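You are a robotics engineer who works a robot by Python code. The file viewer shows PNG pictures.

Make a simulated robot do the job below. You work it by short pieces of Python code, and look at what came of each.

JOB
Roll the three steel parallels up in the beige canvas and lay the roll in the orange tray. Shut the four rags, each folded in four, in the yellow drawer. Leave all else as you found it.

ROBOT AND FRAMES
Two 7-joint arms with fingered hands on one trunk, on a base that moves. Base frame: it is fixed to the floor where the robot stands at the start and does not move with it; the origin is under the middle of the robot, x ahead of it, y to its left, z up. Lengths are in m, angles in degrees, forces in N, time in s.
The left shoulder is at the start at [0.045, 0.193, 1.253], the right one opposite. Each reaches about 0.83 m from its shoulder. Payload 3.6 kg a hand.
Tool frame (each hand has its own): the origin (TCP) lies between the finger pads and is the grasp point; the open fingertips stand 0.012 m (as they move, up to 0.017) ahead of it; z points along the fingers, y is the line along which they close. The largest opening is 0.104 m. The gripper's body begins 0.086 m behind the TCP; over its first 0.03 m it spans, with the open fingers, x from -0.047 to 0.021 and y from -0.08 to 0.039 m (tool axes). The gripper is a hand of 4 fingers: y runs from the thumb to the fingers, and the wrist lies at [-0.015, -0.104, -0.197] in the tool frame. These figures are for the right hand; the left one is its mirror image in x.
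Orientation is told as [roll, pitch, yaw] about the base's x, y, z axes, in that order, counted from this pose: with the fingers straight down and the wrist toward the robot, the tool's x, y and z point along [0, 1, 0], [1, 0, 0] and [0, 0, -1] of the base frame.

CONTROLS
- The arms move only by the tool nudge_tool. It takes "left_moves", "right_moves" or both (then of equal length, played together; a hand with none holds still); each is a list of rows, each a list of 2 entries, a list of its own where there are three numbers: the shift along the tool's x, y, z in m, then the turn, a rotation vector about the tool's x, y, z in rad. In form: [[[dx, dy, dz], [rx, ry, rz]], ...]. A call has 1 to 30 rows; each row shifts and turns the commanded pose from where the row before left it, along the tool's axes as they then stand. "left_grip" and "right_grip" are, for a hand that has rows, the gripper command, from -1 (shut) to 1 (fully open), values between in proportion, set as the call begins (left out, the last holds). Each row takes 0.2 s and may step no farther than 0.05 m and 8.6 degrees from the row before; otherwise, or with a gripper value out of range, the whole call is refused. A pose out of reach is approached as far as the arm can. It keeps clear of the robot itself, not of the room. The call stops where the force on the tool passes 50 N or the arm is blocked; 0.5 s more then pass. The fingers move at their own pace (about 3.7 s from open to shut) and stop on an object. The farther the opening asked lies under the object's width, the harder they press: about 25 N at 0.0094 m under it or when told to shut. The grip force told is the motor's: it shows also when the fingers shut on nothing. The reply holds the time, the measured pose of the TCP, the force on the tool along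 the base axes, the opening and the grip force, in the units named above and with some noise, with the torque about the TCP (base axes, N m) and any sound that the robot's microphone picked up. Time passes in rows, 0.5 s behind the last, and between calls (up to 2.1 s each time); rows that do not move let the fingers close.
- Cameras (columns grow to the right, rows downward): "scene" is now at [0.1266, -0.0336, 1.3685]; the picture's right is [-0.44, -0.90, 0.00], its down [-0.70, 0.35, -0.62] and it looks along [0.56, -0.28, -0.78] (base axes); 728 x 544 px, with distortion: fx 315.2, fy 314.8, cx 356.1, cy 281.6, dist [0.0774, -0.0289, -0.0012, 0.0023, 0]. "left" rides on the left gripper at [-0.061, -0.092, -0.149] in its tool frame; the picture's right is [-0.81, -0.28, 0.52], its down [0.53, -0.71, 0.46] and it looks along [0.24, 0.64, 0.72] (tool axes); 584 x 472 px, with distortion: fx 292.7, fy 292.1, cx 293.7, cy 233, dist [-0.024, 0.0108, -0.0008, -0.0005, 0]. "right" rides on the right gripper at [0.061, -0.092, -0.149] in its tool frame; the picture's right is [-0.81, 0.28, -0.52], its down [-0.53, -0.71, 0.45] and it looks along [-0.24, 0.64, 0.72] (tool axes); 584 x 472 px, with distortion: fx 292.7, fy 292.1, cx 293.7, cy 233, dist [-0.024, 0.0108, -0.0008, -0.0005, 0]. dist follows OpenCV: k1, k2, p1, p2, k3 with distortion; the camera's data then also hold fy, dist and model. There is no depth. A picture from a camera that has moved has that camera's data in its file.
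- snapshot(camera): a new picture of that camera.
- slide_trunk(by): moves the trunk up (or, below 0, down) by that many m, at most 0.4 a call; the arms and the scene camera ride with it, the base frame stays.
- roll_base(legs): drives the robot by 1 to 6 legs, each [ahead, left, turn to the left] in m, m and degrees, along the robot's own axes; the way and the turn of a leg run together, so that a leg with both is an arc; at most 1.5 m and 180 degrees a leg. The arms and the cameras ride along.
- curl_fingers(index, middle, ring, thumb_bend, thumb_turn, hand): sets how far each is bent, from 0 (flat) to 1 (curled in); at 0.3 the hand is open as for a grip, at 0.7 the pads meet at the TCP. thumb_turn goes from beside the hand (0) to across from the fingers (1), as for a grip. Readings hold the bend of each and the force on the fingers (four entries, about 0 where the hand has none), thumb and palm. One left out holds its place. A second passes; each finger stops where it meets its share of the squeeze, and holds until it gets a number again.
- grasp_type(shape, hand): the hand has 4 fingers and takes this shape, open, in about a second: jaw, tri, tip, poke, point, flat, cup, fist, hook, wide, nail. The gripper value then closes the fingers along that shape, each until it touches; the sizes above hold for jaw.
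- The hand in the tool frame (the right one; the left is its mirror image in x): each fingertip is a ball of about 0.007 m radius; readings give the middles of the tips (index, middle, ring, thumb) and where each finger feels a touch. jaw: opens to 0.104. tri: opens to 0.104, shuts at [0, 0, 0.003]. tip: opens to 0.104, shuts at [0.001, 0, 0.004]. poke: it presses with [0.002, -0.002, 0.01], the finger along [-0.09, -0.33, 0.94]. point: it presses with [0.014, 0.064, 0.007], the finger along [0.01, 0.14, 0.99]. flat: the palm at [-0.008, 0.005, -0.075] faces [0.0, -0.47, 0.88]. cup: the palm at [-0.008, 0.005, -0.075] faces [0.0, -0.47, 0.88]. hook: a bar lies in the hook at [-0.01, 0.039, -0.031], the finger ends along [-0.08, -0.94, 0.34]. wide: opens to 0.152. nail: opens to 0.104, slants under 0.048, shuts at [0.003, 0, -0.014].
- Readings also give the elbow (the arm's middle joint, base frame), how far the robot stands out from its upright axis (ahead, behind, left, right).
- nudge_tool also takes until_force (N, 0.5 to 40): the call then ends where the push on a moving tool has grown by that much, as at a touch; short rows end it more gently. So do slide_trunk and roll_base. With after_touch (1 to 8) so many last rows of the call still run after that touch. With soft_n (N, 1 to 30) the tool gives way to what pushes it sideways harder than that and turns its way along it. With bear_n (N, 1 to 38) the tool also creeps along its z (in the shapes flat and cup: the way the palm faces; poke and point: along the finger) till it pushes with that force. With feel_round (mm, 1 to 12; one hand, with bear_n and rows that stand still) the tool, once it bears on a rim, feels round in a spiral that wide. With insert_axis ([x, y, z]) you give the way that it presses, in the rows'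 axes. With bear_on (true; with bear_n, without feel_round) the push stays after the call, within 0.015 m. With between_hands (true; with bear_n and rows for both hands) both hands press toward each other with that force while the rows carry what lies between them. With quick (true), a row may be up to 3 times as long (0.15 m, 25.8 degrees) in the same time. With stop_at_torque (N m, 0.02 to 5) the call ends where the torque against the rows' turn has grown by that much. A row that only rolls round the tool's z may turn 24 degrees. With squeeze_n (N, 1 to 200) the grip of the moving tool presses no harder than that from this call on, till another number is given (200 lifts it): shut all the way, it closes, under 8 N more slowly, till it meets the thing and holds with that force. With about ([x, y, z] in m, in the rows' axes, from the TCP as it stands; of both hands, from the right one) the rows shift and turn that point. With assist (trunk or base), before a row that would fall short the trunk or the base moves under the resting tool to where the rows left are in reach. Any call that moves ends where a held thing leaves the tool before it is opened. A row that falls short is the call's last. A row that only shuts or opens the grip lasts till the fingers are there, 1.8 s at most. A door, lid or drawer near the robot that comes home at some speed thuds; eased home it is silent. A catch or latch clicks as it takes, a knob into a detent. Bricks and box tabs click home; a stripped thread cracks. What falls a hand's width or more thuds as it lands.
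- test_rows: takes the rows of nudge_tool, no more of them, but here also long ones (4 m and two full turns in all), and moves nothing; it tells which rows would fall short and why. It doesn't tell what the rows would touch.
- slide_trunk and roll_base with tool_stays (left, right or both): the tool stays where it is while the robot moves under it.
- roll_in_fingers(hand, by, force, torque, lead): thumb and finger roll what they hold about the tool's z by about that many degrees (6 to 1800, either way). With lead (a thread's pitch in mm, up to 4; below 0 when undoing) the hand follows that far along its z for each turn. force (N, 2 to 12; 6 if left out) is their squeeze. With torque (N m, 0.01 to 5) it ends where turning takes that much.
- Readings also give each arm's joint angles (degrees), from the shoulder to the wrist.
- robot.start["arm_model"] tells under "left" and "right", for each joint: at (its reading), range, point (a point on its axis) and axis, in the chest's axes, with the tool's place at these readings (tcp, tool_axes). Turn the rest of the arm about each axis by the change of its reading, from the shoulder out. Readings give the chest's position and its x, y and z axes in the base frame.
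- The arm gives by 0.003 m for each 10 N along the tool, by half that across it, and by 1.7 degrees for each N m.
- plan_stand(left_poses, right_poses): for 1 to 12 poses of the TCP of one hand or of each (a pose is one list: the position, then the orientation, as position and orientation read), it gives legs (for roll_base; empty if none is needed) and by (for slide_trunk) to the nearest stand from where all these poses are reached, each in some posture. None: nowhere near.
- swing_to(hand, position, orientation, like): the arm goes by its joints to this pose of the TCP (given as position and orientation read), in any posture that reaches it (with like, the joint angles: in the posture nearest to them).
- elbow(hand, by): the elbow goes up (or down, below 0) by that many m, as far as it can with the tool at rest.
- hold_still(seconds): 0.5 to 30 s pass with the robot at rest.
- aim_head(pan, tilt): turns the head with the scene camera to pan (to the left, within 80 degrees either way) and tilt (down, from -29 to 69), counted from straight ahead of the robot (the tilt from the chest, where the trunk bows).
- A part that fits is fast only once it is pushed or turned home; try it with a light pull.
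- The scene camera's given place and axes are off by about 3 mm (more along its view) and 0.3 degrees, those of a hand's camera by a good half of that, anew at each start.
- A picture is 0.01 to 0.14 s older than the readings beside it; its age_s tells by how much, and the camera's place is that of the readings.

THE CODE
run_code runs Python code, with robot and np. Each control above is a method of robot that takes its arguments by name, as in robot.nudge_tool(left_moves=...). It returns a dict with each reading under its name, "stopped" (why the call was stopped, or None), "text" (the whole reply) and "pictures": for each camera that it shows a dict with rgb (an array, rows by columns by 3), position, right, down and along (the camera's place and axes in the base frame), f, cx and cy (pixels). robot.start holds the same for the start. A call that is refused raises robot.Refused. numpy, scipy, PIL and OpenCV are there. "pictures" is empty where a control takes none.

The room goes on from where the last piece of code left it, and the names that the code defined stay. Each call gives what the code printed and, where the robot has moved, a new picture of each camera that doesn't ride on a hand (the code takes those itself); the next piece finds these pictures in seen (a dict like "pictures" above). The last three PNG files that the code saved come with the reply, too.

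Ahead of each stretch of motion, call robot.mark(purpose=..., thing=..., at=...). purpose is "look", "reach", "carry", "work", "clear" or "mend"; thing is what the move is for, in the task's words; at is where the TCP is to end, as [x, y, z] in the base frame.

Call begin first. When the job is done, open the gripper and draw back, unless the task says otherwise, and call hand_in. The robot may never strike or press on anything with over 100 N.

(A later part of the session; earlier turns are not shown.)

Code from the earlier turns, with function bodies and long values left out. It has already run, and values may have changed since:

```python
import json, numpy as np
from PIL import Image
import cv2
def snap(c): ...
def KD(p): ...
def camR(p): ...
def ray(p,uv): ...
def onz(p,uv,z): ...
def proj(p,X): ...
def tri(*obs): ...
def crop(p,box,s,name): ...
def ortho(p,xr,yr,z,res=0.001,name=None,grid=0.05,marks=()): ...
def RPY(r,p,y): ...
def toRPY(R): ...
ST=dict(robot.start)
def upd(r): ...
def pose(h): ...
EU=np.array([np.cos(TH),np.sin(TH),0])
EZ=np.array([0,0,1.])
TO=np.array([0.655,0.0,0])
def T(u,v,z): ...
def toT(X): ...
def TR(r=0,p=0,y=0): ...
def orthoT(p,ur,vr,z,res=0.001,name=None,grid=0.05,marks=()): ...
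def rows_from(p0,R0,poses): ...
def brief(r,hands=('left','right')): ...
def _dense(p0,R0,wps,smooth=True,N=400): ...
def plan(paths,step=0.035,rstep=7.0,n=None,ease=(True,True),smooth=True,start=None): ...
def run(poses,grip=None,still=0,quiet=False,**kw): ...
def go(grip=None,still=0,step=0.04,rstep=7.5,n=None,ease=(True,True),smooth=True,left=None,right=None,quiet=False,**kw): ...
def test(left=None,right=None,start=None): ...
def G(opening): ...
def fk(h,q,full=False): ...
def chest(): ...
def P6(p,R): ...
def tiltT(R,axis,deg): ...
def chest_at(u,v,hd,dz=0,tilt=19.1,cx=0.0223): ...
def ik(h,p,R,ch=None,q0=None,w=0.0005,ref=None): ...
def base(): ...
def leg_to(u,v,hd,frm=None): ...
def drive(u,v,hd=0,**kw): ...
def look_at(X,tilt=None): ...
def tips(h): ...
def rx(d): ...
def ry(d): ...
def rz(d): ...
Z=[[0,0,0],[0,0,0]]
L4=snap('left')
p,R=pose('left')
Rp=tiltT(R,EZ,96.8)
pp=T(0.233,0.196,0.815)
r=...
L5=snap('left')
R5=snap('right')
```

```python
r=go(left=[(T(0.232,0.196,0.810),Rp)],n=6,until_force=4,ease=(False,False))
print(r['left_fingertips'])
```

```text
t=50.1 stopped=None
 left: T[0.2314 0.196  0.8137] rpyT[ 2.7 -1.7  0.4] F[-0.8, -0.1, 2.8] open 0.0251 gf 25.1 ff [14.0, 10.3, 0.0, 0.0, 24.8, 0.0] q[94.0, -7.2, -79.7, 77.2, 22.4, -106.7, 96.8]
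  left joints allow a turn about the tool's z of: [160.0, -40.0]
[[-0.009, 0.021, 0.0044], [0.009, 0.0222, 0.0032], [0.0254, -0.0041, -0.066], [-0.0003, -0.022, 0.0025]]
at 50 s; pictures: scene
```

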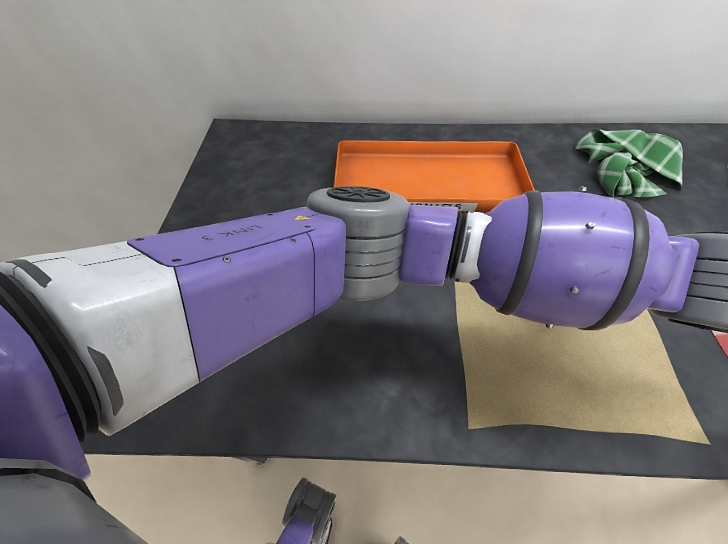

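```python
robot.mark(purpose='clear',thing='two steel parallels',at=T(0.232,0.2,0.87).tolist())
p,R=pose('left')
r=upd(robot.nudge_tool(left_moves=rows_from(p,R,[(p+[0,0,0.003],R),(p+[0,0,0.005],R),(p+[0,0,0.006],R)]),left_grip=G(0.045))); brief(r,['left'])
Rc=TR(0,0,-101.4)@rx(-1.5); pc=T(0.243,0.670,0.8135)
robot.mark(purpose='reach',thing='third steel parallel',at=pc.tolist())
r=go(left=[(T(0.232,0.198,0.86),R),(T(0.24,0.42,0.90),TR(0,0,-48)),(pc+[0,0,0.05],tiltT(Rc,EZ,4)),(pc+[0,0,0.025],Rc)])
L5=snap('left');S5=snap('scene')
orthoT(L5,(0.12,0.38),(0.56,0.78),0.813,res=0.0004,name='c.png',grid=0.02,marks=toT(tips('left')))
orthoT(S5,(0.0,0.4),(0.0,0.4),0.813,res=0.0005,name='b.png',grid=0.02)
```

```text
t=51.3 stopped=None
 left: T[0.2321 0.1957 0.8176] rpyT[ 2.7 -1.6  0.4] F[0.0, -0.1, 0.1] open 0.043 gf 0.1 ff [0.0, 0.1, 0.1, 0.1, 0.1, 0.0] q[97.4, -6.7, -83.0, 77.5, 27.3, -105.8, 99.6]
  left joints allow a turn about the tool's z of: [160.0, -40.0]
t=55.2 stopped=None
 left: T[0.2439 0.6707 0.8385] rpyT[  -0.1   -1.4 -101.4] F[-0.2, 0.0, 0.1] open 0.0452 gf 0.0 ff [0.1, 0.0, 0.1, 0.0, 0.0, 0.0] q[101.4, 97.8, -90.2, 118.0, 121.8, -54.1, -73.7]
  left joints allow a turn about the tool's z of: [150.0, -40.0]
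at 55 s; pictures: scene, c.png, b.png
```

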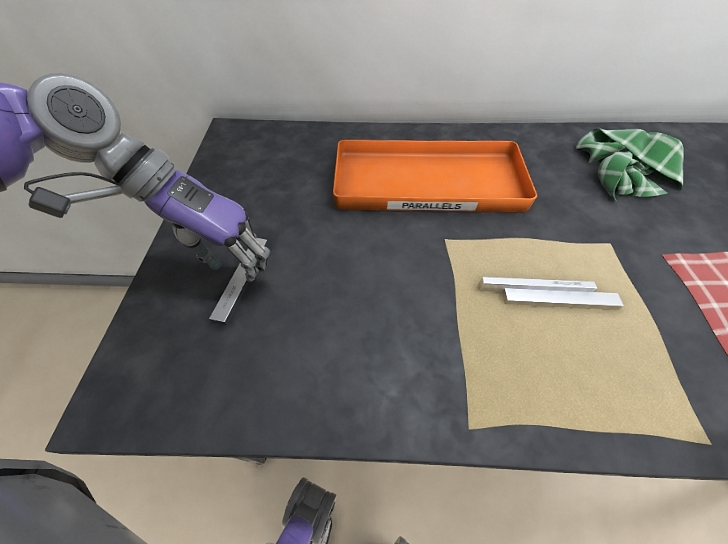

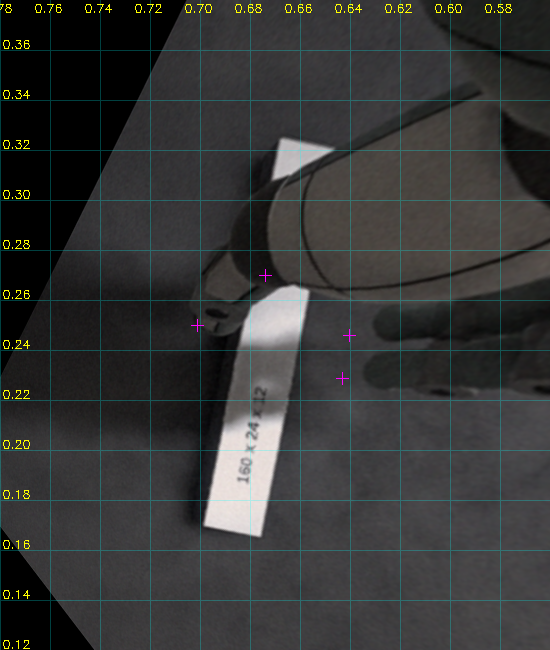

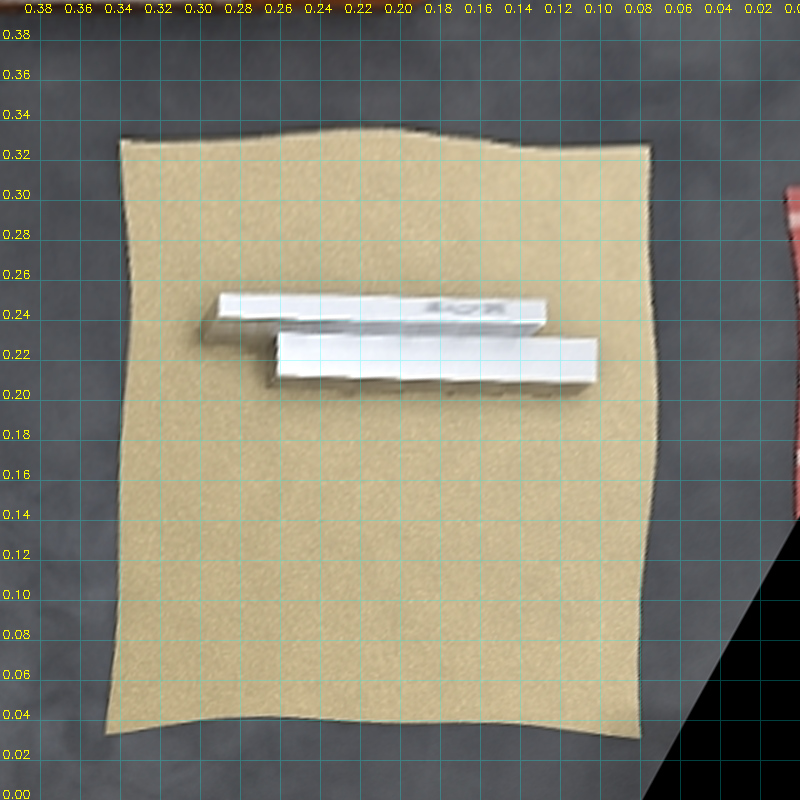

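```python
pc=T(0.2455,0.672,0.8135)
r=go(left=[(pc,Rc)],n=4)
r=upd(robot.nudge_tool(left_moves=[Z],left_grip=-1)); brief(r,['left']); print(r['left_fingertips'],r.get('left_touch'))
```

```text
t=56.4 stopped=None
 left: T[0.2456 0.6723 0.8137] rpyT[  -0.1   -1.3 -101.4] F[-0.2, 0.1, 0.1] open 0.0452 gf 0.1 ff [0.0, 0.0, 0.0, 0.0, 0.0, 0.0] q[99.1, 96.0, -92.4, 115.9, 121.9, -50.7, -76.8]
  left joints allow a turn about the tool's z of: [150.0, -40.0]
t=58.3 stopped=None
 left: T[0.2456 0.6724 0.814 ] rpyT[  -0.1   -1.3 -101.4] F[0.3, 0.9, 0.3] open 0.0162 gf 24.8 ff [9.8, 12.9, 0.0, 0.0, 23.5, 0.1] q[99.1, 96.0, -92.4, 115.9, 121.9, -50.7, -76.9]
  left joints allow a turn about the tool's z of: [150.0, -40.0]
[[-0.0096, 0.0151, 0.0035], [0.009, 0.0144, 0.0045], [0.0254, -0.0072, -0.0609], [-0.0013, -0.0178, 0.0025]] [[-0.0092, 0.011, 0.0021], [0.0091, 0.011, 0.0041], None, [-0.0013, -0.0135, 0.0037]]
at 58 s; pictures: scene
```

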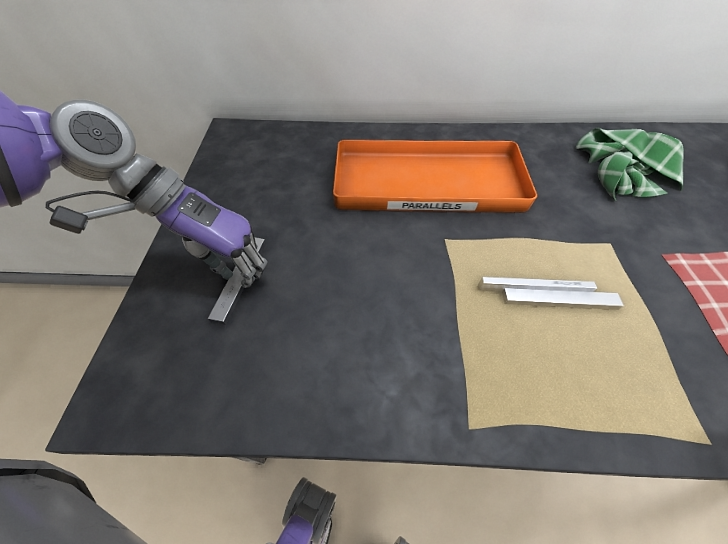

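```python
p,R=pose('left'); Rp=TR(0,0,-0.5)@rx(-1.3-12); pp=T(0.2235,0.190,0.828)
robot.mark(purpose='carry',thing='third steel parallel',at=pp.tolist())
wp=[(p+[0,0,0.035],R),(T(0.235,0.44,0.885),TR(0,0,-50)@rx(-5)),(pp+T(0,0.02,0.035)-TO,tiltT(Rp,EZ,-3)),(pp+[0,0,0.016],Rp)]
test(left=wp+[(pp,Rp)])
r=go(left=wp,step=0.035,rstep=6.5)
L5=snap('left');R5=snap('right')
orthoT(L5,(0.15,0.3),(0.06,0.32),0.8245,res=0.00025,name='c.png',grid=0.02)
Image.fromarray(np.hstack([L5['rgb'],R5['rgb']])).save('b.png')
```

```text
every row is in reach
t=62.5 stopped=None
 left: T[0.2213 0.1897 0.8462] rpyT[  0.1 -13.4  -0.6] F[-0.4, 0.1, -3.6] open 0.0161 gf 25.1 ff [9.7, 13.7, 0.1, 0.0, 24.1, 0.0] q[102.1, -8.1, -91.2, 84.1, 24.0, -110.1, 108.1]
  left joints allow a turn about the tool's z of: [190.0, -40.0]
at 63 s; pictures: scene, c.png, b.png
```

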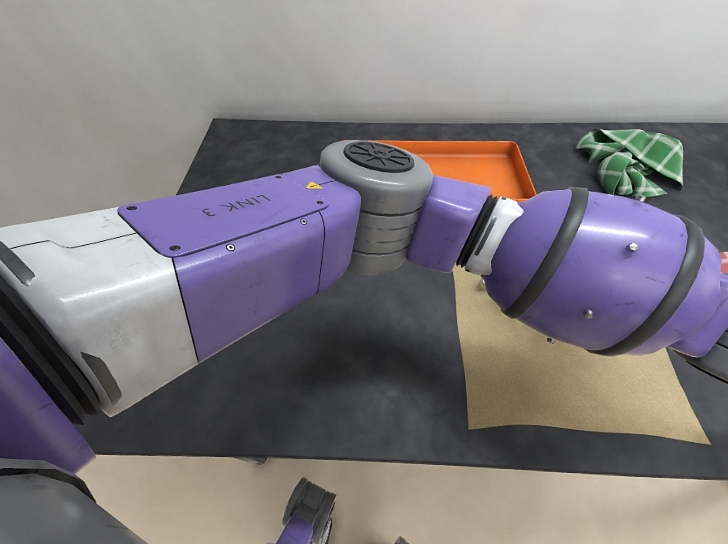

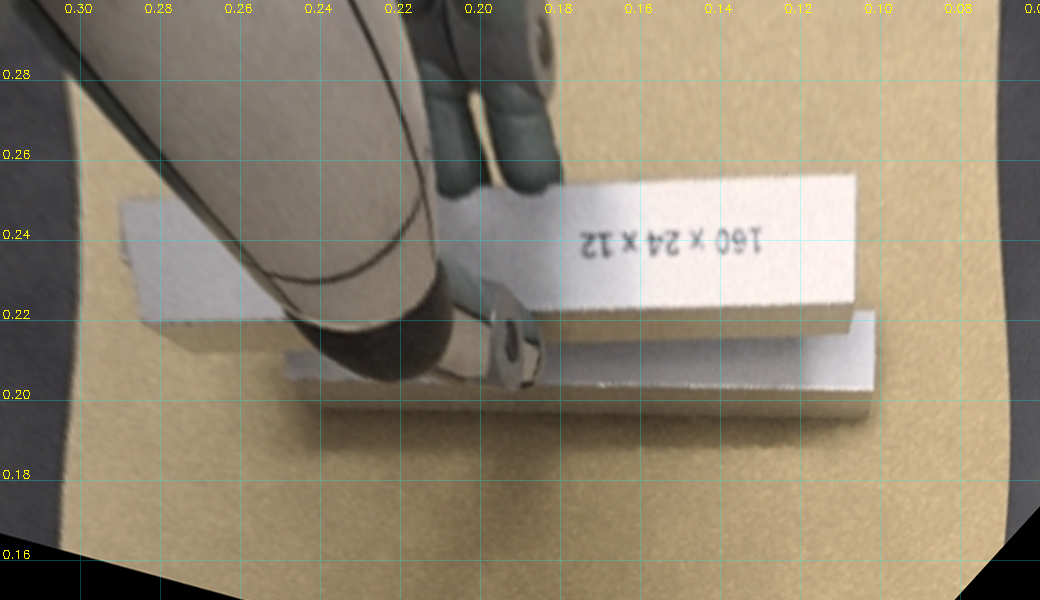

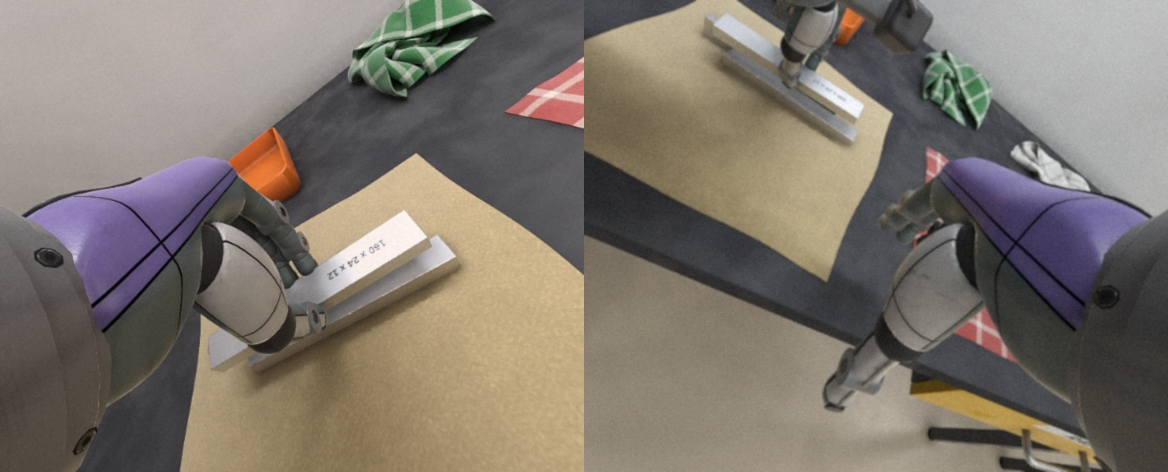

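```python
crop(L5,(200,195,470,385),4,'a.png'); crop(R5,(110,0,290,150),6,'b.png')
```

```text
at 63 s; pictures: a.png, b.png
```

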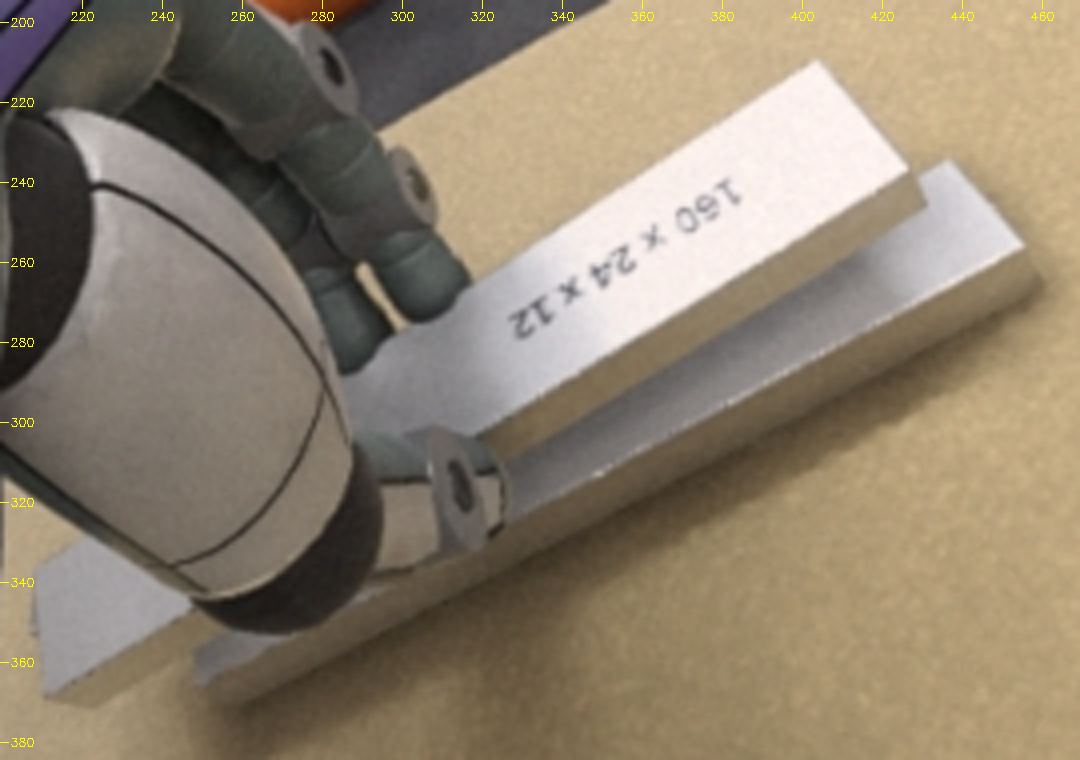

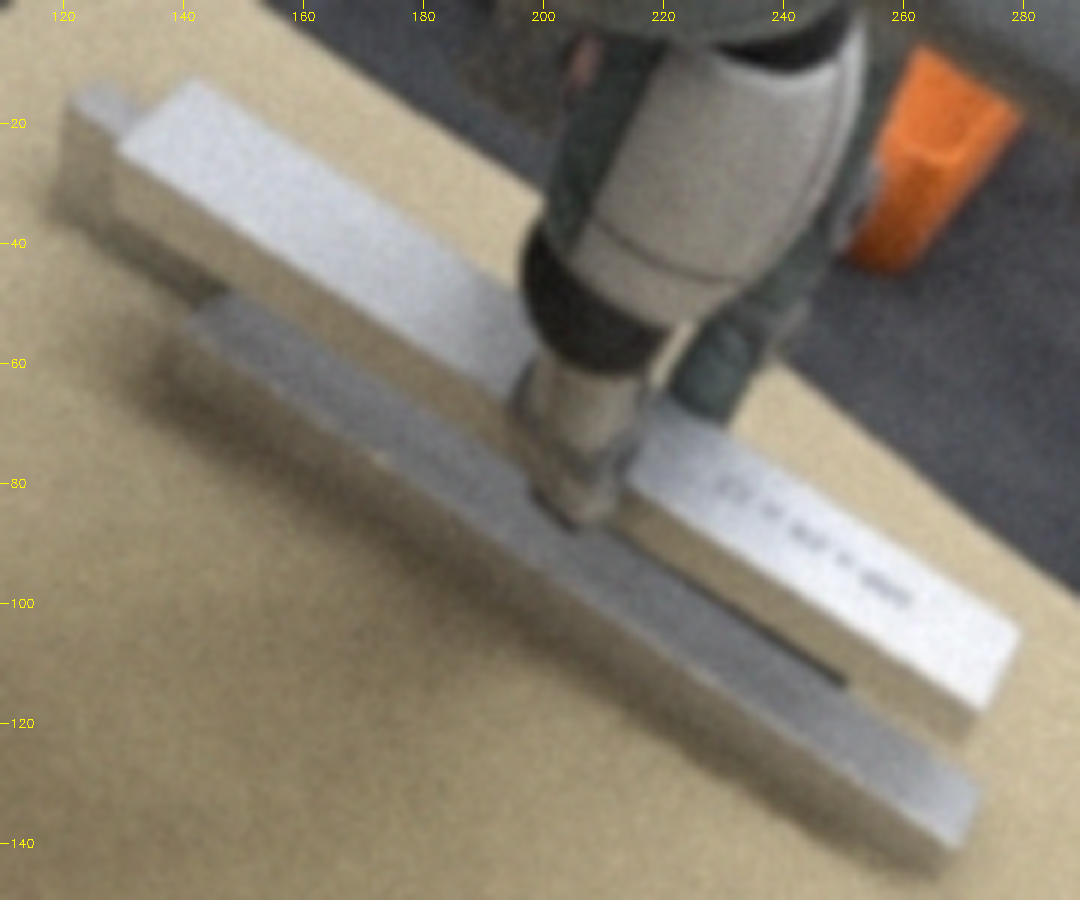

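```python
for k,a,b in[('C near right',(426.5,236.5),(273,117.5)),('C far right',(404,209.5),(279.5,104.5)),('C near left',(210.5,368.5),(128.7,24.5)),('A near right',(455.5,255.7),(269,141)),('A far right',(436.7,234),(273.3,131)),('A near left',(249,365.5),(140,53))]:
    X,e=tri((L5,a),(R5,b)); print(k,toT(X),e)
```

```text
C near right [0.2045 0.1109 0.8476] [0.0007, 0.0007]
C far right [0.2256 0.1112 0.8524] [0.0007, 0.0007]
C near left [0.207  0.2685 0.8403] [0.0005, 0.0005]
A near right [0.2093 0.1004 0.8153] [0.0004, 0.0004]
A far right [0.2291 0.1005 0.8166] [0.0008, 0.0008]
A near left [0.2138 0.2574 0.8148] [0.0011, 0.0011]
at 63 s; pictures: none, as the robot has not moved
```

```python
p,R=pose('left'); Rp=tiltT(tiltT(R@rx(-4),EU,2.6),EZ,-0.7); pp=T(0.2212,0.190,0.8315)
r=go(left=[(pp,Rp)],n=5,until_force=2)
L5=snap('left');R5=snap('right')
Image.fromarray(np.hstack([crop(L5,(200,195,470,385),2,None)[:375],crop(R5,(110,10,290,160),2.5,None)[:375]])).save('b.png')
```

```text
t=63.9 stopped=None
 left: T[0.2216 0.1901 0.8311] rpyT[  2.6 -17.4  -2.3] F[-0.2, 0.0, -3.3] open 0.0161 gf 25.2 ff [9.7, 13.5, 0.1, 0.1, 24.3, 0.0] q[101.1, -9.8, -95.1, 81.8, 21.0, -110.1, 107.9]
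  left joints allow a turn about the tool's z of: [180.0, -30.0]
at 64 s; pictures: scene, b.png
```

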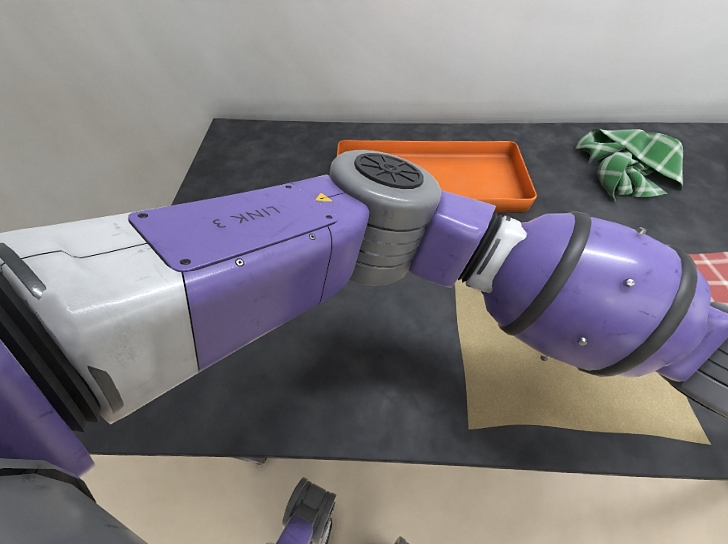

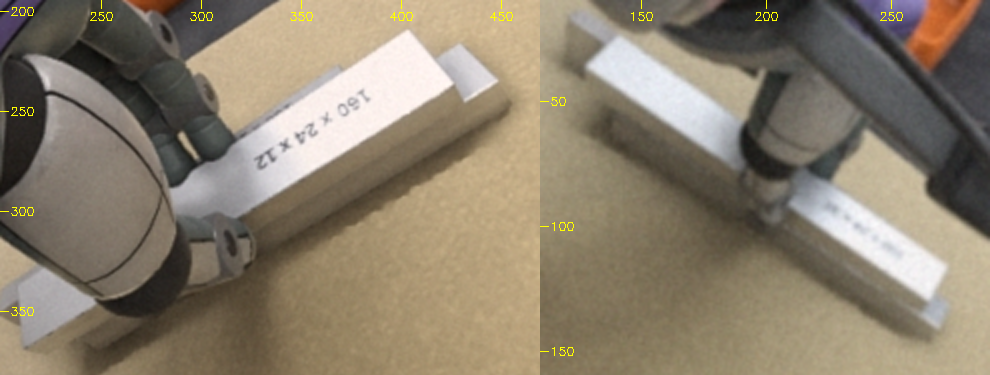

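```python
p,R=pose('left')
r=go(left=[(p+[0,0,-0.002],R)],n=2,until_force=2)
robot.mark(purpose='clear',thing='third steel parallel',at=T(0.21,0.30,0.90).tolist())
p,R=pose('left')
r=upd(robot.nudge_tool(left_moves=rows_from(p,R,[(p+[0,0,0.0005],R),(p+[0,0,0.001],R),(p+[0,0,0.002],R)]),left_grip=G(0.04))); brief(r,['left'])
L5=snap('left');R5=snap('right')
Image.fromarray(np.hstack([crop(L5,(200,195,470,385),2,None)[:375],crop(R5,(110,10,290,160),2.5,None)[:375]])).save('b.png')
```

```text
t=64.6 stopped=None
 left: T[0.2219 0.1901 0.8302] rpyT[  2.5 -17.4  -2.3] F[-0.4, 0.5, -1.8] open 0.0161 gf 25.3 ff [9.7, 15.1, 0.0, 0.0, 24.2, 0.0] q[101.0, -9.8, -95.2, 81.7, 20.9, -109.9, 108.0]
  left joints allow a turn about the tool's z of: [180.0, -30.0]
t=66.7 stopped=None
 left: T[0.2219 0.1901 0.8317] rpyT[  2.5 -17.4  -2.3] F[-0.3, 0.2, 0.0] open 0.0398 gf 0.0 ff [0.1, 0.0, 0.0, 0.0, 0.1, 0.0] q[101.1, -9.8, -95.0, 81.8, 20.9, -110.1, 107.8]
  left joints allow a turn about the tool's z of: [180.0, -30.0]
at 67 s; pictures: scene, b.png
```

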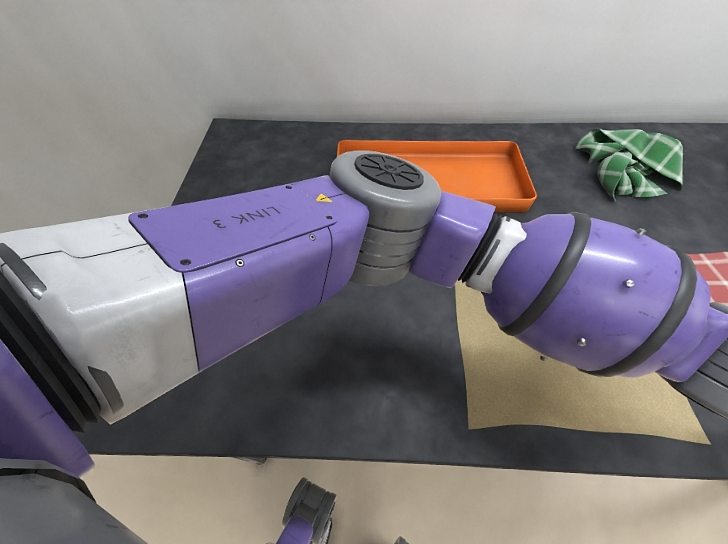

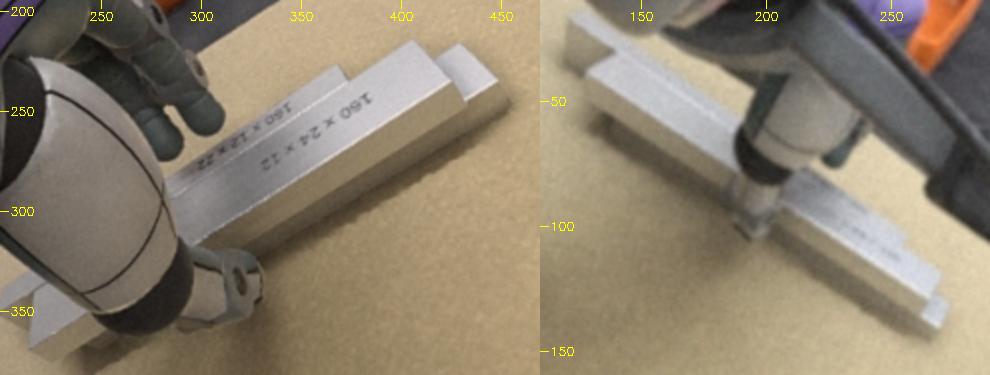

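```python
def ch2(u,v,hd,lvl):
    # lvl 0: start height, -0.12: present
    a=lvl/-0.12
    return chest_at(u,v,hd,dz=-0.124*a,tilt=19.1+12*a,cx=0.0223+0.040*a)
for ub in(-0.22,-0.28):
  for lvl in(0,-0.12):
    print('base',ub,'lvl',lvl)
    for nm,u,z in(('far',0.31,0.813),('near',0.06,0.813),('high',0.2,0.95),('tray',0.5,0.83)):
        for yw in(0,-30):
            print('  ',nm,yw,ik('left',T(u,0.29 if nm!='tray' else 0.42,z),TR(0,0,yw),ch2(ub,0.2,0,lvl),q0=[50,50,-50,95,50,-50,20]))
```

```text
base -0.22 lvl 0
   far 0 (array([ 54.,  27., -57.,  91.,  14., -68.,  55.]), 0.0, 0.0, array([0.  , 0.51, 1.03]))
   far -30 (array([ 59.,  33., -61.,  87.,  38., -50.,  20.]), 0.0, 0.0, array([0.01, 0.54, 1.05]))
   near 0 (array([ 18.,  38., -58., 133., -15., -84.,  66.]), 0.0, 0.0, array([-0.17,  0.57,  0.99]))
   near -30 (array([ 20.,  48., -54., 133.,   4., -62.,  40.]), 0.0, 0.0, array([-0.16,  0.61,  1.03]))
   high 0 (array([ 54.,  35., -52., 130.,  19., -99.,  61.]), 0.0, 0.0, array([-0.01,  0.55,  1.04]))
   high -30 (array([ 57.,  46., -52., 128.,  39., -76.,  35.]), 0.0, 0.0, array([-0.02,  0.6 ,  1.08]))
   tray 0 (array([ 82.,   6., -24.,  11.,  26., -34.,  -2.]), 0.0106, 2.1, array([0.11, 0.41, 1.14]))
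   tray -30 (array([ 82.,  10., -22.,  11.,  54., -40., -51.]), 0.0247, 5.6, array([0.11, 0.43, 1.14]))
base -0.22 lvl -0.12
   far 0 (array([ 69.,  30., -48., 114.,  20., -92.,  53.]), 0.0, 0.0, array([0.05, 0.53, 0.92]))
   far -30 (array([ 73.,  39., -50., 111.,  42., -72.,  25.]), 0.0, 0.0, array([0.04, 0.57, 0.95]))
   near 0 (array([ 103.,   22., -112.,  143.,   36., -114.,  123.]), 0.0453, 11.1, array([0.14, 0.48, 1.02]))
   near -30 (array([ 52.,  48., -50., 143.,  37., -83.,  39.]), 0.0513, 11.9, array([-0.04,  0.61,  0.92]))
   high 0 (array([  95.,   39.,  -58.,  142.,   48., -114.,   80.]), 0.0, 0.0, array([0.1 , 0.57, 1.03]))
   high -30 (array([ 85.,  45., -44., 140.,  58., -95.,  44.]), 0.0, 0.0, array([0.06, 0.6 , 1.  ]))
   tray 0 (array([ 92.,  28., -49.,  61.,  41., -64.,  24.]), 0.0, 0.0, array([0.12, 0.52, 1.  ]))
   tray -30 (array([ 95.,  26., -45.,  47.,  64., -61., -24.]), 0.0, 0.0, array([0.13, 0.51, 1.02]))
base -0.28 lvl 0
   far 0 (array([ 60.,  20., -54.,  74.,  17., -62.,  47.]), 0.0, 0.0, array([-0.03,  0.47,  1.04]))
   far -30 (array([ 65.,  25., -58.,  69.,  46., -47.,   7.]), 0.0, 0.0, array([-0.02,  0.5 ,  1.06]))
   near 0 (array([ 27.,  36., -55., 126.,  -6., -82.,  63.]), 0.0, 0.0, array([-0.19,  0.56,  0.99]))
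   near -30 (array([ 30.,  46., -53., 125.,  14., -60.,  36.]), 0.0, 0.0, array([-0.18,  0.6 ,  1.03]))
   high 0 (array([ 60.,  32., -51., 118.,  22., -93.,  57.]), 0.0, 0.0, array([-0.05,  0.54,  1.06]))
   high -30 (array([ 63.,  41., -53., 115.,  43., -72.,  28.]), 0.0, 0.0, array([-0.05,  0.58,  1.09]))
   tray 0 (array([ 82.,   5., -23.,  11.,  22., -28.,   1.]), 0.0513, 8.7, array([0.05, 0.41, 1.14]))
   tray -30 (array([ 83.,   8., -23.,  11.,  53., -33., -50.]), 0.0624, 12.4, array([0.05, 0.43, 1.14]))
base -0.28 lvl -0.12
   far 0 (array([ 76.,  26., -50., 100.,  23., -85.,  49.]), 0.0, 0.0, array([0.02, 0.51, 0.93]))
   far -30 (array([ 79.,  33., -51.,  96.,  46., -68.,  17.]), 0.0, 0.0, array([0.02, 0.54, 0.96]))
   near 0 (array([  52.,   30.,  -55.,  143.,    5., -114.,   61.]), 0.0227, 4.7, array([-0.08,  0.53,  0.87]))
   near -30 (array([ 54.,  48., -49., 143.,  32., -82.,  39.]), 0.0208, 4.5, array([-0.1 ,  0.61,  0.93]))
   high 0 (array([  87.,   32.,  -47.,  129.,   39., -114.,   62.]), 0.0, 0.0, array([0.04, 0.54, 0.99]))
   high -30 (array([ 87.,  42., -45., 127.,  57., -91.,  36.]), 0.0, 0.0, array([0.01, 0.59, 1.01]))
   tray 0 (array([108.,   8., -46.,  11.,  46., -47.,   0.]), 0.0016, 0.4, array([0.11, 0.41, 1.07]))
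   tray -30 (array([107.,  11., -37.,  11.,  63., -51., -43.]), 0.0153, 4.2, array([0.11, 0.44, 1.07]))
at 67 s; pictures: none, as the robot has not moved
```

```python
p,R=pose('left')
robot.mark(purpose='reach',thing='far edge of the beige canvas',at=T(0.31,0.29,0.813).tolist())
r=go(left=[(p+[0,0,0.03],R),(T(0.30,0.30,0.90),TR(0,0,-15))])
r=upd(robot.slide_trunk(by=0.12,tool_stays='both')); brief(r)
drive(-0.22,0.20,0,tool_stays='left')
look_at(T(0.2,0.17,0.8))
S6=snap('scene')
orthoT(S6,(0.0,0.4),(0.0,0.4),0.803,res=0.0005,name='b.png',grid=0.02)
```

```text
t=68.6 stopped=None
 left: T[0.2996 0.3003 0.8995] rpyT[ -0.3  -0.1 -15. ] F[-0.2, 0.1, -0.1] open 0.0398 gf 0.1 ff [0.0, 0.0, 0.0, 0.0, 0.1, 0.1] q[109.4, 23.1, -81.8, 106.3, 43.3, -95.9, 87.7]
  left joints allow a turn about the tool's z of: [180.0, -120.0]
t=71.3 stopped=None
 left: T[0.2996 0.2998 0.8984] rpyT[ -0.3   0.  -14.9] F[0.0, 0.1, 0.0] open 0.0398 gf 0.1 ff [0.1, 0.1, 0.1, 0.1, 0.0, 0.0] q[90.0, 19.7, -93.4, 90.8, 34.0, -78.2, 90.3]
 right: T[0.0053 0.0606 0.8794] rpyT[ 0.   0.  -5.1] F[0.2, -0.2, -0.2] open 0.1037 gf 0.1 ff [0.1, 0.1, 0.1, 0.0, 0.0, 0.1] q[-28.1, 100.8, 4.2, 119.7, 29.2, -18.9, 59.2]
t=78.4 stopped=None
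 left: T[0.2981 0.297  0.8996] rpyT[  0.2   0.  -14.9] F[-0.3, -0.1, 0.4] open 0.0398 gf 0.0 ff [0.1, 0.1, 0.0, 0.1, 0.0, 0.0] q[91.8, 42.5, -96.9, 105.9, 37.5, -56.3, 66.2]
 right: T[ 0.1611 -0.1312  0.88  ] rpyT[ 0.   0.  19.7] F[0.1, -0.3, -0.4] open 0.1037 gf 0.0 ff [0.0, 0.1, 0.0, 0.1, 0.1, 0.0] q[-28.2, 100.8, 4.4, 119.7, 29.1, -18.9, 59.2]
base [-0.216  0.199 -0.16 ] out [0.58, 0.26, 0.45, 0.57]
head [-5.5, 62.4]
at 80 s; pictures: scene, b.png
```

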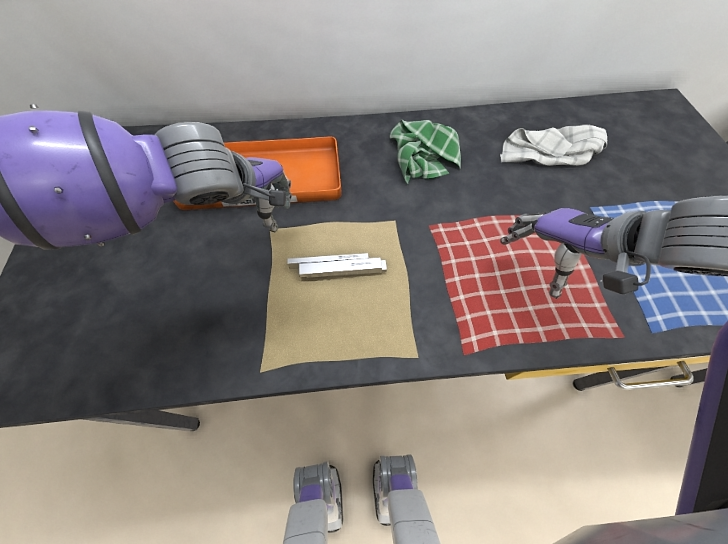

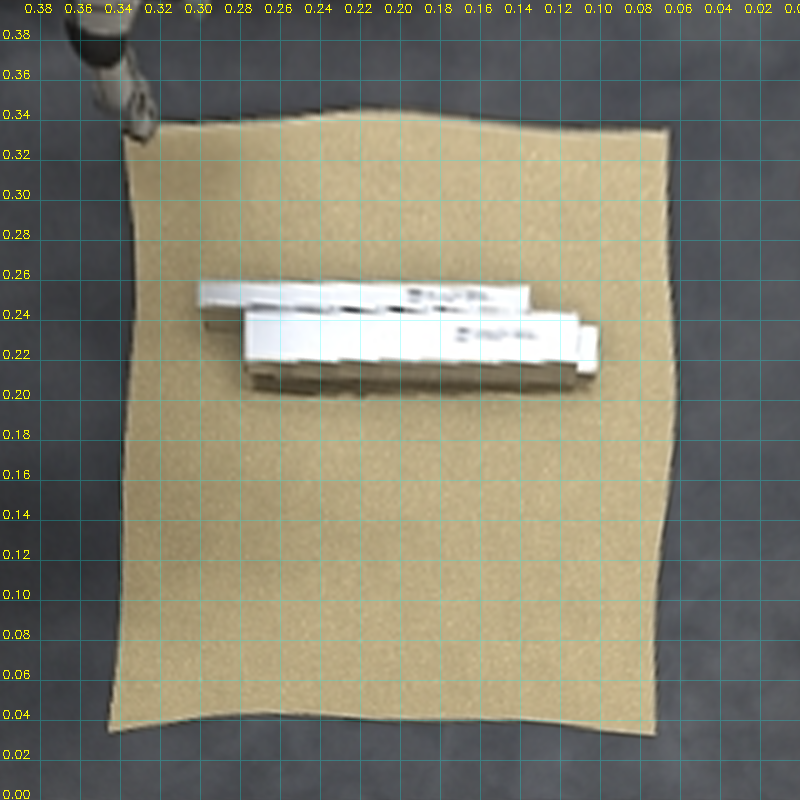

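```python
robot.mark(purpose='reach',thing='far edge of the beige canvas',at=T(0.31,0.29,0.813).tolist())
r=upd(robot.grasp_type(shape='tip',hand='right')); print(r['right_fingertips'],r['right_opening'])
RL=TR(0,0,-12)@rx(-1.5); RR=TR(0,0,12)@rx(-1.5)
pl=T(0.311,0.295,0.819); pr=T(0.309,0.100,0.819)
r=go(left=[(pl+[0,0,0.05],RL),(pl,RL)],right=[(pr+T(-0.02,-0.03,0.06)-TO,RR),(pr,RR)],grip=G(0.03),still=1)
print(toT(tips('left')),toT(tips('right')),r['right_fingertips'],r['left_fingertips'])
def both(name='b.png',s=1.25):
    global Lx,Rx,Sx
    Lx=snap('left');Rx=snap('right');Sx=snap('scene')
    Image.fromarray(cv2.resize(np.hstack([Lx['rgb'],Rx['rgb']]),None,fx=s,fy=s,interpolation=cv2.INTER_CUBIC)).save(name)
both()
```

```text
[[0.0004, 0.0578, 0.0034], [-0.0084, -0.0031, -0.0449], [-0.0252, -0.0077, -0.0511], [0.0003, -0.0591, 0.0024]] 0.1033
t=82.8 stopped=None
 left: T[0.311  0.2945 0.8318] rpyT[ -0.1  -1.3 -12. ] F[-0.1, 0.2, 0.4] open 0.0307 gf 0.0 ff [0.1, 0.0, 0.0, 0.0, 0.0, 0.1] q[83.6, 37.5, -97.4, 95.4, 27.8, -50.8, 71.5]
 right: T[0.2972 0.0829 0.8652] rpyT[-0.2 -1.7 12. ] F[0.3, -0.2, -0.2] open 0.0308 gf 0.1 ff [0.1, 0.0, 0.0, 0.0, 0.0, 0.1] q[-66.6, 146.8, 45.5, 103.8, 27.2, -41.2, 100.5]
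  right hand out of reach, approached as far as the arm can: row 8 (row 8: joint 1, 2 at its end (1 is at the shoulder); short by 0.033 m and 0.0 degrees)
  left joints allow a turn about the tool's z of: [30.0, -130.0]
  right joints allow a turn about the tool's z of: [0.0, -30.0]
[[0.3303 0.2809 0.828 ]
 [0.334  0.2989 0.828 ]
 [0.3084 0.3204 0.8877]
 [0.288  0.2993 0.8281]] [[0.3178 0.087  0.8614]
 [0.2934 0.0735 0.9121]
 [0.2939 0.0564 0.9205]
 [0.2744 0.0783 0.8615]] [[-0.0003, 0.0208, 0.0044], [-0.0086, -0.0043, -0.047], [-0.0255, -0.0072, -0.0554], [0.0002, -0.0234, 0.003]] [[-0.0093, 0.0216, 0.0043], [0.0091, 0.0215, 0.0043], [0.0247, -0.0066, -0.0561], [-0.0001, -0.0235, 0.0032]]
at 83 s; pictures: scene, b.png
```

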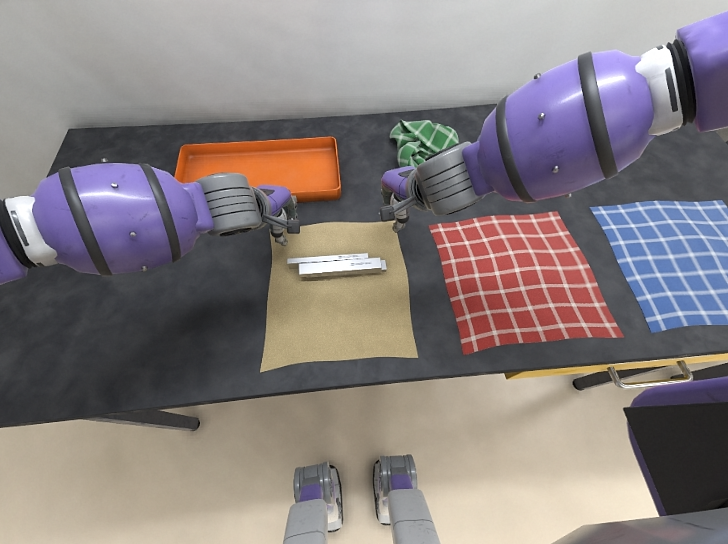

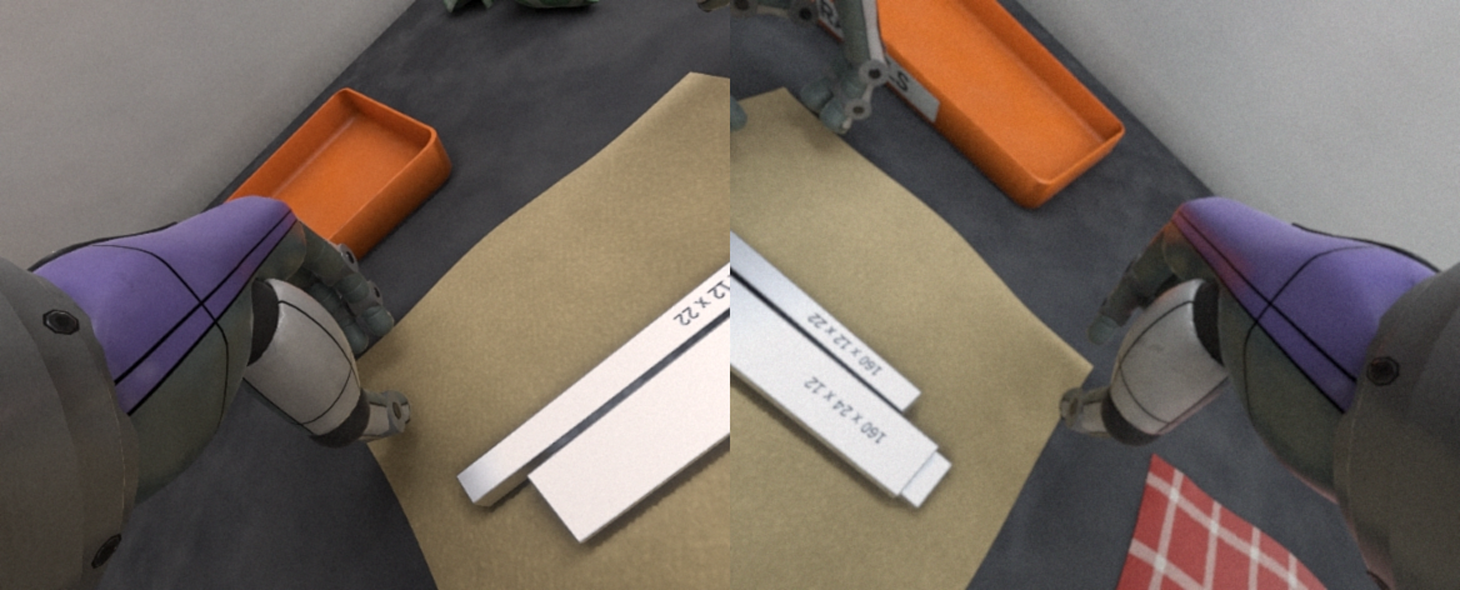

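```python
print(ST['right_elbow'],ST['left_elbow'])
robot.mark(purpose='reach',thing='far edge of the beige canvas',at=pr.tolist())
r=upd(robot.elbow(hand='right',by=-0.30)); brief(r); print(r['right_elbow'])
test(left=[(pl,RL)],right=[(pr,RR)])
```

```text
[0.725, -0.163, 1.254] [0.823, 0.537, 1.136]
t=83.3 stopped=None
 left: T[0.3108 0.2949 0.8315] rpyT[ -0.1  -1.3 -12. ] F[-0.4, 0.2, 0.2] open 0.0307 gf 0.0 ff [0.1, 0.0, 0.0, 0.1, 0.0, 0.0] q[83.5, 37.6, -97.4, 95.4, 27.7, -50.9, 71.6]
 right: T[0.2972 0.0829 0.865 ] rpyT[-0.2 -1.7 12.1] F[0.3, -0.2, -0.3] open 0.0316 gf 0.1 ff [0.0, 0.0, 0.0, 0.0, 0.1, 0.0] q[-66.6, 146.7, 45.5, 103.8, 27.2, -41.2, 100.6]
  right hand out of reach, approached as far as the arm can: row 1
[0.725, -0.163, 1.254]
right hand would fall short: row 1 (row 1: joint 1, 2 at its end (1 is at the shoulder); short by 0.05 m and 0.0 degrees; another posture of the arm reaches the last pose; with assist the robot looks for a place from which the rows are in reach)
at 83 s; pictures: scene
```

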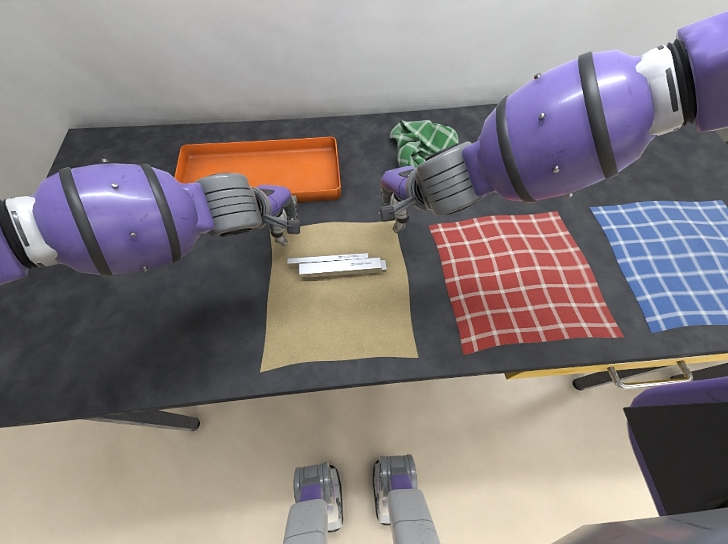

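```python
def jpath(h,q0,q1,n=11):
    cp,cR=chest(); out=[]
    for s in np.linspace(0,1,n):
        P,A,pts=fk(h,np.array(q0)*(1-s)+np.array(q1)*s,True); out.append(np.r_[toT(cp+cR@P),toT(cp+cR@pts[3]),toT(cp+cR@pts[5])])
    return np.array(out).round(2)
qn=ST['right_joint angles']
for tgt in(T(0.30,0.07,0.90),T(0.30,0.03,0.93)):
    q1=ik('right',tgt,RR,q0=[70,45,-75,100,25,-55,60]); print(q1); print(jpath('right',qn,q1[0]))
```

```text
(array([ 74.,  46., -75., 107.,  33., -62.,  56.]), 0.0, 0.0, array([ 0.02, -0.2 ,  1.12]))
[[ 0.3   0.08  0.87  0.1  -0.15  1.25  0.19  0.05  1.06]
 [ 0.34 -0.07  0.92  0.06 -0.2   1.31  0.21 -0.05  1.1 ]
 [ 0.33 -0.21  0.97  0.   -0.24  1.33  0.2  -0.14  1.14]
 [ 0.28 -0.31  1.   -0.05 -0.27  1.34  0.16 -0.21  1.16]
 [ 0.23 -0.36  0.99 -0.11 -0.29  1.31  0.13 -0.25  1.15]
 [ 0.2  -0.37  0.95 -0.14 -0.3   1.27  0.11 -0.26  1.12]
 [ 0.19 -0.32  0.9  -0.15 -0.3   1.22  0.1  -0.25  1.09]
 [ 0.21 -0.24  0.86 -0.13 -0.29  1.17  0.12 -0.2   1.06]
 [ 0.24 -0.14  0.85 -0.09 -0.27  1.13  0.15 -0.13  1.05]
 [ 0.28 -0.03  0.86 -0.04 -0.24  1.11  0.18 -0.05  1.06]
 [ 0.3   0.07  0.9   0.02 -0.2   1.12  0.2   0.03  1.09]]
(array([ 77.,  53., -73., 110.,  40., -60.,  51.]), 0.0, 0.0, array([ 0.01, -0.23,  1.15]))
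[[ 0.3   0.08  0.87  0.1  -0.15  1.25  0.19  0.05  1.06]
 [ 0.34 -0.07  0.92  0.06 -0.19  1.31  0.21 -0.05  1.11]
 [ 0.33 -0.19  0.98  0.01 -0.23  1.34  0.2  -0.13  1.15]
 [ 0.29 -0.29  1.01 -0.05 -0.26  1.35  0.17 -0.2   1.17]
 [ 0.25 -0.35  1.01 -0.1  -0.29  1.33  0.14 -0.24  1.17]
 [ 0.21 -0.36  0.98 -0.14 -0.3   1.29  0.11 -0.26  1.15]
 [ 0.2  -0.32  0.94 -0.15 -0.31  1.24  0.11 -0.25  1.12]
 [ 0.22 -0.26  0.9  -0.14 -0.3   1.2   0.12 -0.21  1.1 ]
 [ 0.25 -0.16  0.89 -0.1  -0.28  1.16  0.15 -0.15  1.09]
 [ 0.28 -0.06  0.9  -0.05 -0.26  1.14  0.18 -0.08  1.1 ]
 [ 0.3   0.03  0.93  0.01 -0.23  1.15  0.2  -0.01  1.13]]
at 83 s; pictures: none, as the robot has not moved
```

```python
via=T(0.16,-0.15,0.93)
test(right=[(T(0.25,0.0,0.91),RR),(via,RR)])
qv=ik('right',via,RR,q0=[-30,100,4,120,29,-19,60]); print(qv)
q1=ik('right',T(0.30,0.06,0.92),RR,q0=[65,40,-65,100,25,-55,55]); print(q1); print(jpath('right',qv[0],q1[0]))
```

```text
every row is in reach
(array([  2., 107., -23., 125.,  24., -20.,  75.]), 0.0, 0.0, array([-0.12, -0.29,  1.32]))
(array([ 69.,  47., -65., 109.,  35., -66.,  49.]), 0.0, 0.0, array([ 0.01, -0.2 ,  1.11]))
[[ 0.16 -0.15  0.93 -0.13 -0.29  1.32  0.06 -0.19  1.12]
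 [ 0.17 -0.17  0.93 -0.14 -0.3   1.29  0.06 -0.19  1.12]
 [ 0.19 -0.17  0.92 -0.15 -0.31  1.26  0.06 -0.19  1.1 ]
 [ 0.2  -0.17  0.91 -0.15 -0.3   1.23  0.07 -0.18  1.09]
 [ 0.21 -0.15  0.9  -0.14 -0.3   1.2   0.09 -0.17  1.08]
 [ 0.22 -0.13  0.89 -0.13 -0.29  1.17  0.1  -0.15  1.08]
 [ 0.24 -0.1   0.88 -0.11 -0.28  1.15  0.12 -0.12  1.07]
 [ 0.26 -0.07  0.88 -0.08 -0.27  1.13  0.14 -0.09  1.07]
 [ 0.27 -0.03  0.89 -0.05 -0.25  1.12  0.16 -0.06  1.08]
 [ 0.29  0.01  0.9  -0.02 -0.23  1.11  0.18 -0.02  1.1 ]
 [ 0.3   0.05  0.92  0.01 -0.2   1.11  0.2   0.02  1.11]]
at 83 s; pictures: scene
```

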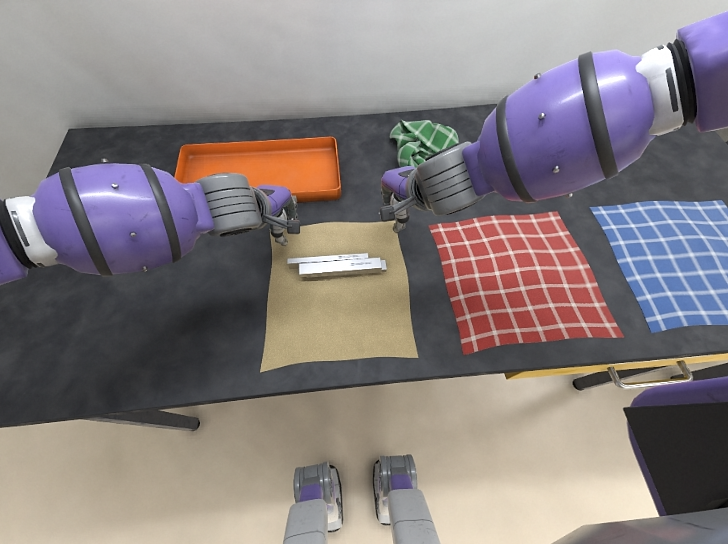

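```python
robot.mark(purpose='mend',thing='right arm posture for the beige canvas',at=T(0.30,0.06,0.92).tolist())
r=go(right=[(T(0.25,0.0,0.91),RR),(via,RR)])
jp=jpath('right',ST['right_joint angles'],q1[0]); print(jp[:,:3].T)
if jp[:,2].min()>0.86:
    try:
        r=upd(robot.swing_to(hand='right',position=T(0.30,0.06,0.92).tolist(),orientation=toRPY(RR).tolist(),like=list(map(float,q1[0])))); brief(r)
    except robot.Refused as e: print('refused',e)
test(left=[(pl,RL)],right=[(pr,RR)])
```

```text
t=85.7 stopped=None
 right: T[ 0.1597 -0.1502  0.9291] rpyT[ 0.2 -1.5 11.9] F[0.4, -0.1, -0.4] open 0.0316 gf 0.1 ff [0.0, 0.0, 0.0, 0.0, 0.0, 0.1] q[-25.9, 74.6, 25.5, 125.4, 54.6, -43.5, 23.4]
  right joints allow a turn about the tool's z of: [80.0, -200.0]
[[ 0.16  0.16  0.17  0.18  0.2   0.21  0.23  0.25  0.26  0.28  0.3 ]
 [-0.15 -0.15 -0.14 -0.12 -0.1  -0.07 -0.04 -0.01  0.01  0.04  0.05]
 [ 0.93  0.92  0.9   0.89  0.89  0.88  0.88  0.88  0.89  0.9   0.92]]
t=89.1 stopped=None
 left: T[0.3108 0.2949 0.8317] rpyT[ -0.1  -1.3 -12. ] F[-0.2, 0.0, 0.1] open 0.0307 gf 0.1 ff [0.1, 0.0, 0.0, 0.0, 0.1, 0.1] q[83.5, 37.7, -97.1, 95.6, 27.7, -51.1, 71.4]
 right: T[0.2995 0.0599 0.92  ] rpyT[ 0.1 -1.3 11.7] F[0.2, -0.3, 0.0] open 0.0316 gf 0.1 ff [0.1, 0.0, 0.1, 0.1, 0.0, 0.0] q[67.2, 45.9, -62.3, 109.4, 34.7, -67.3, 48.1]
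every row is in reach
at 89 s; pictures: scene
```

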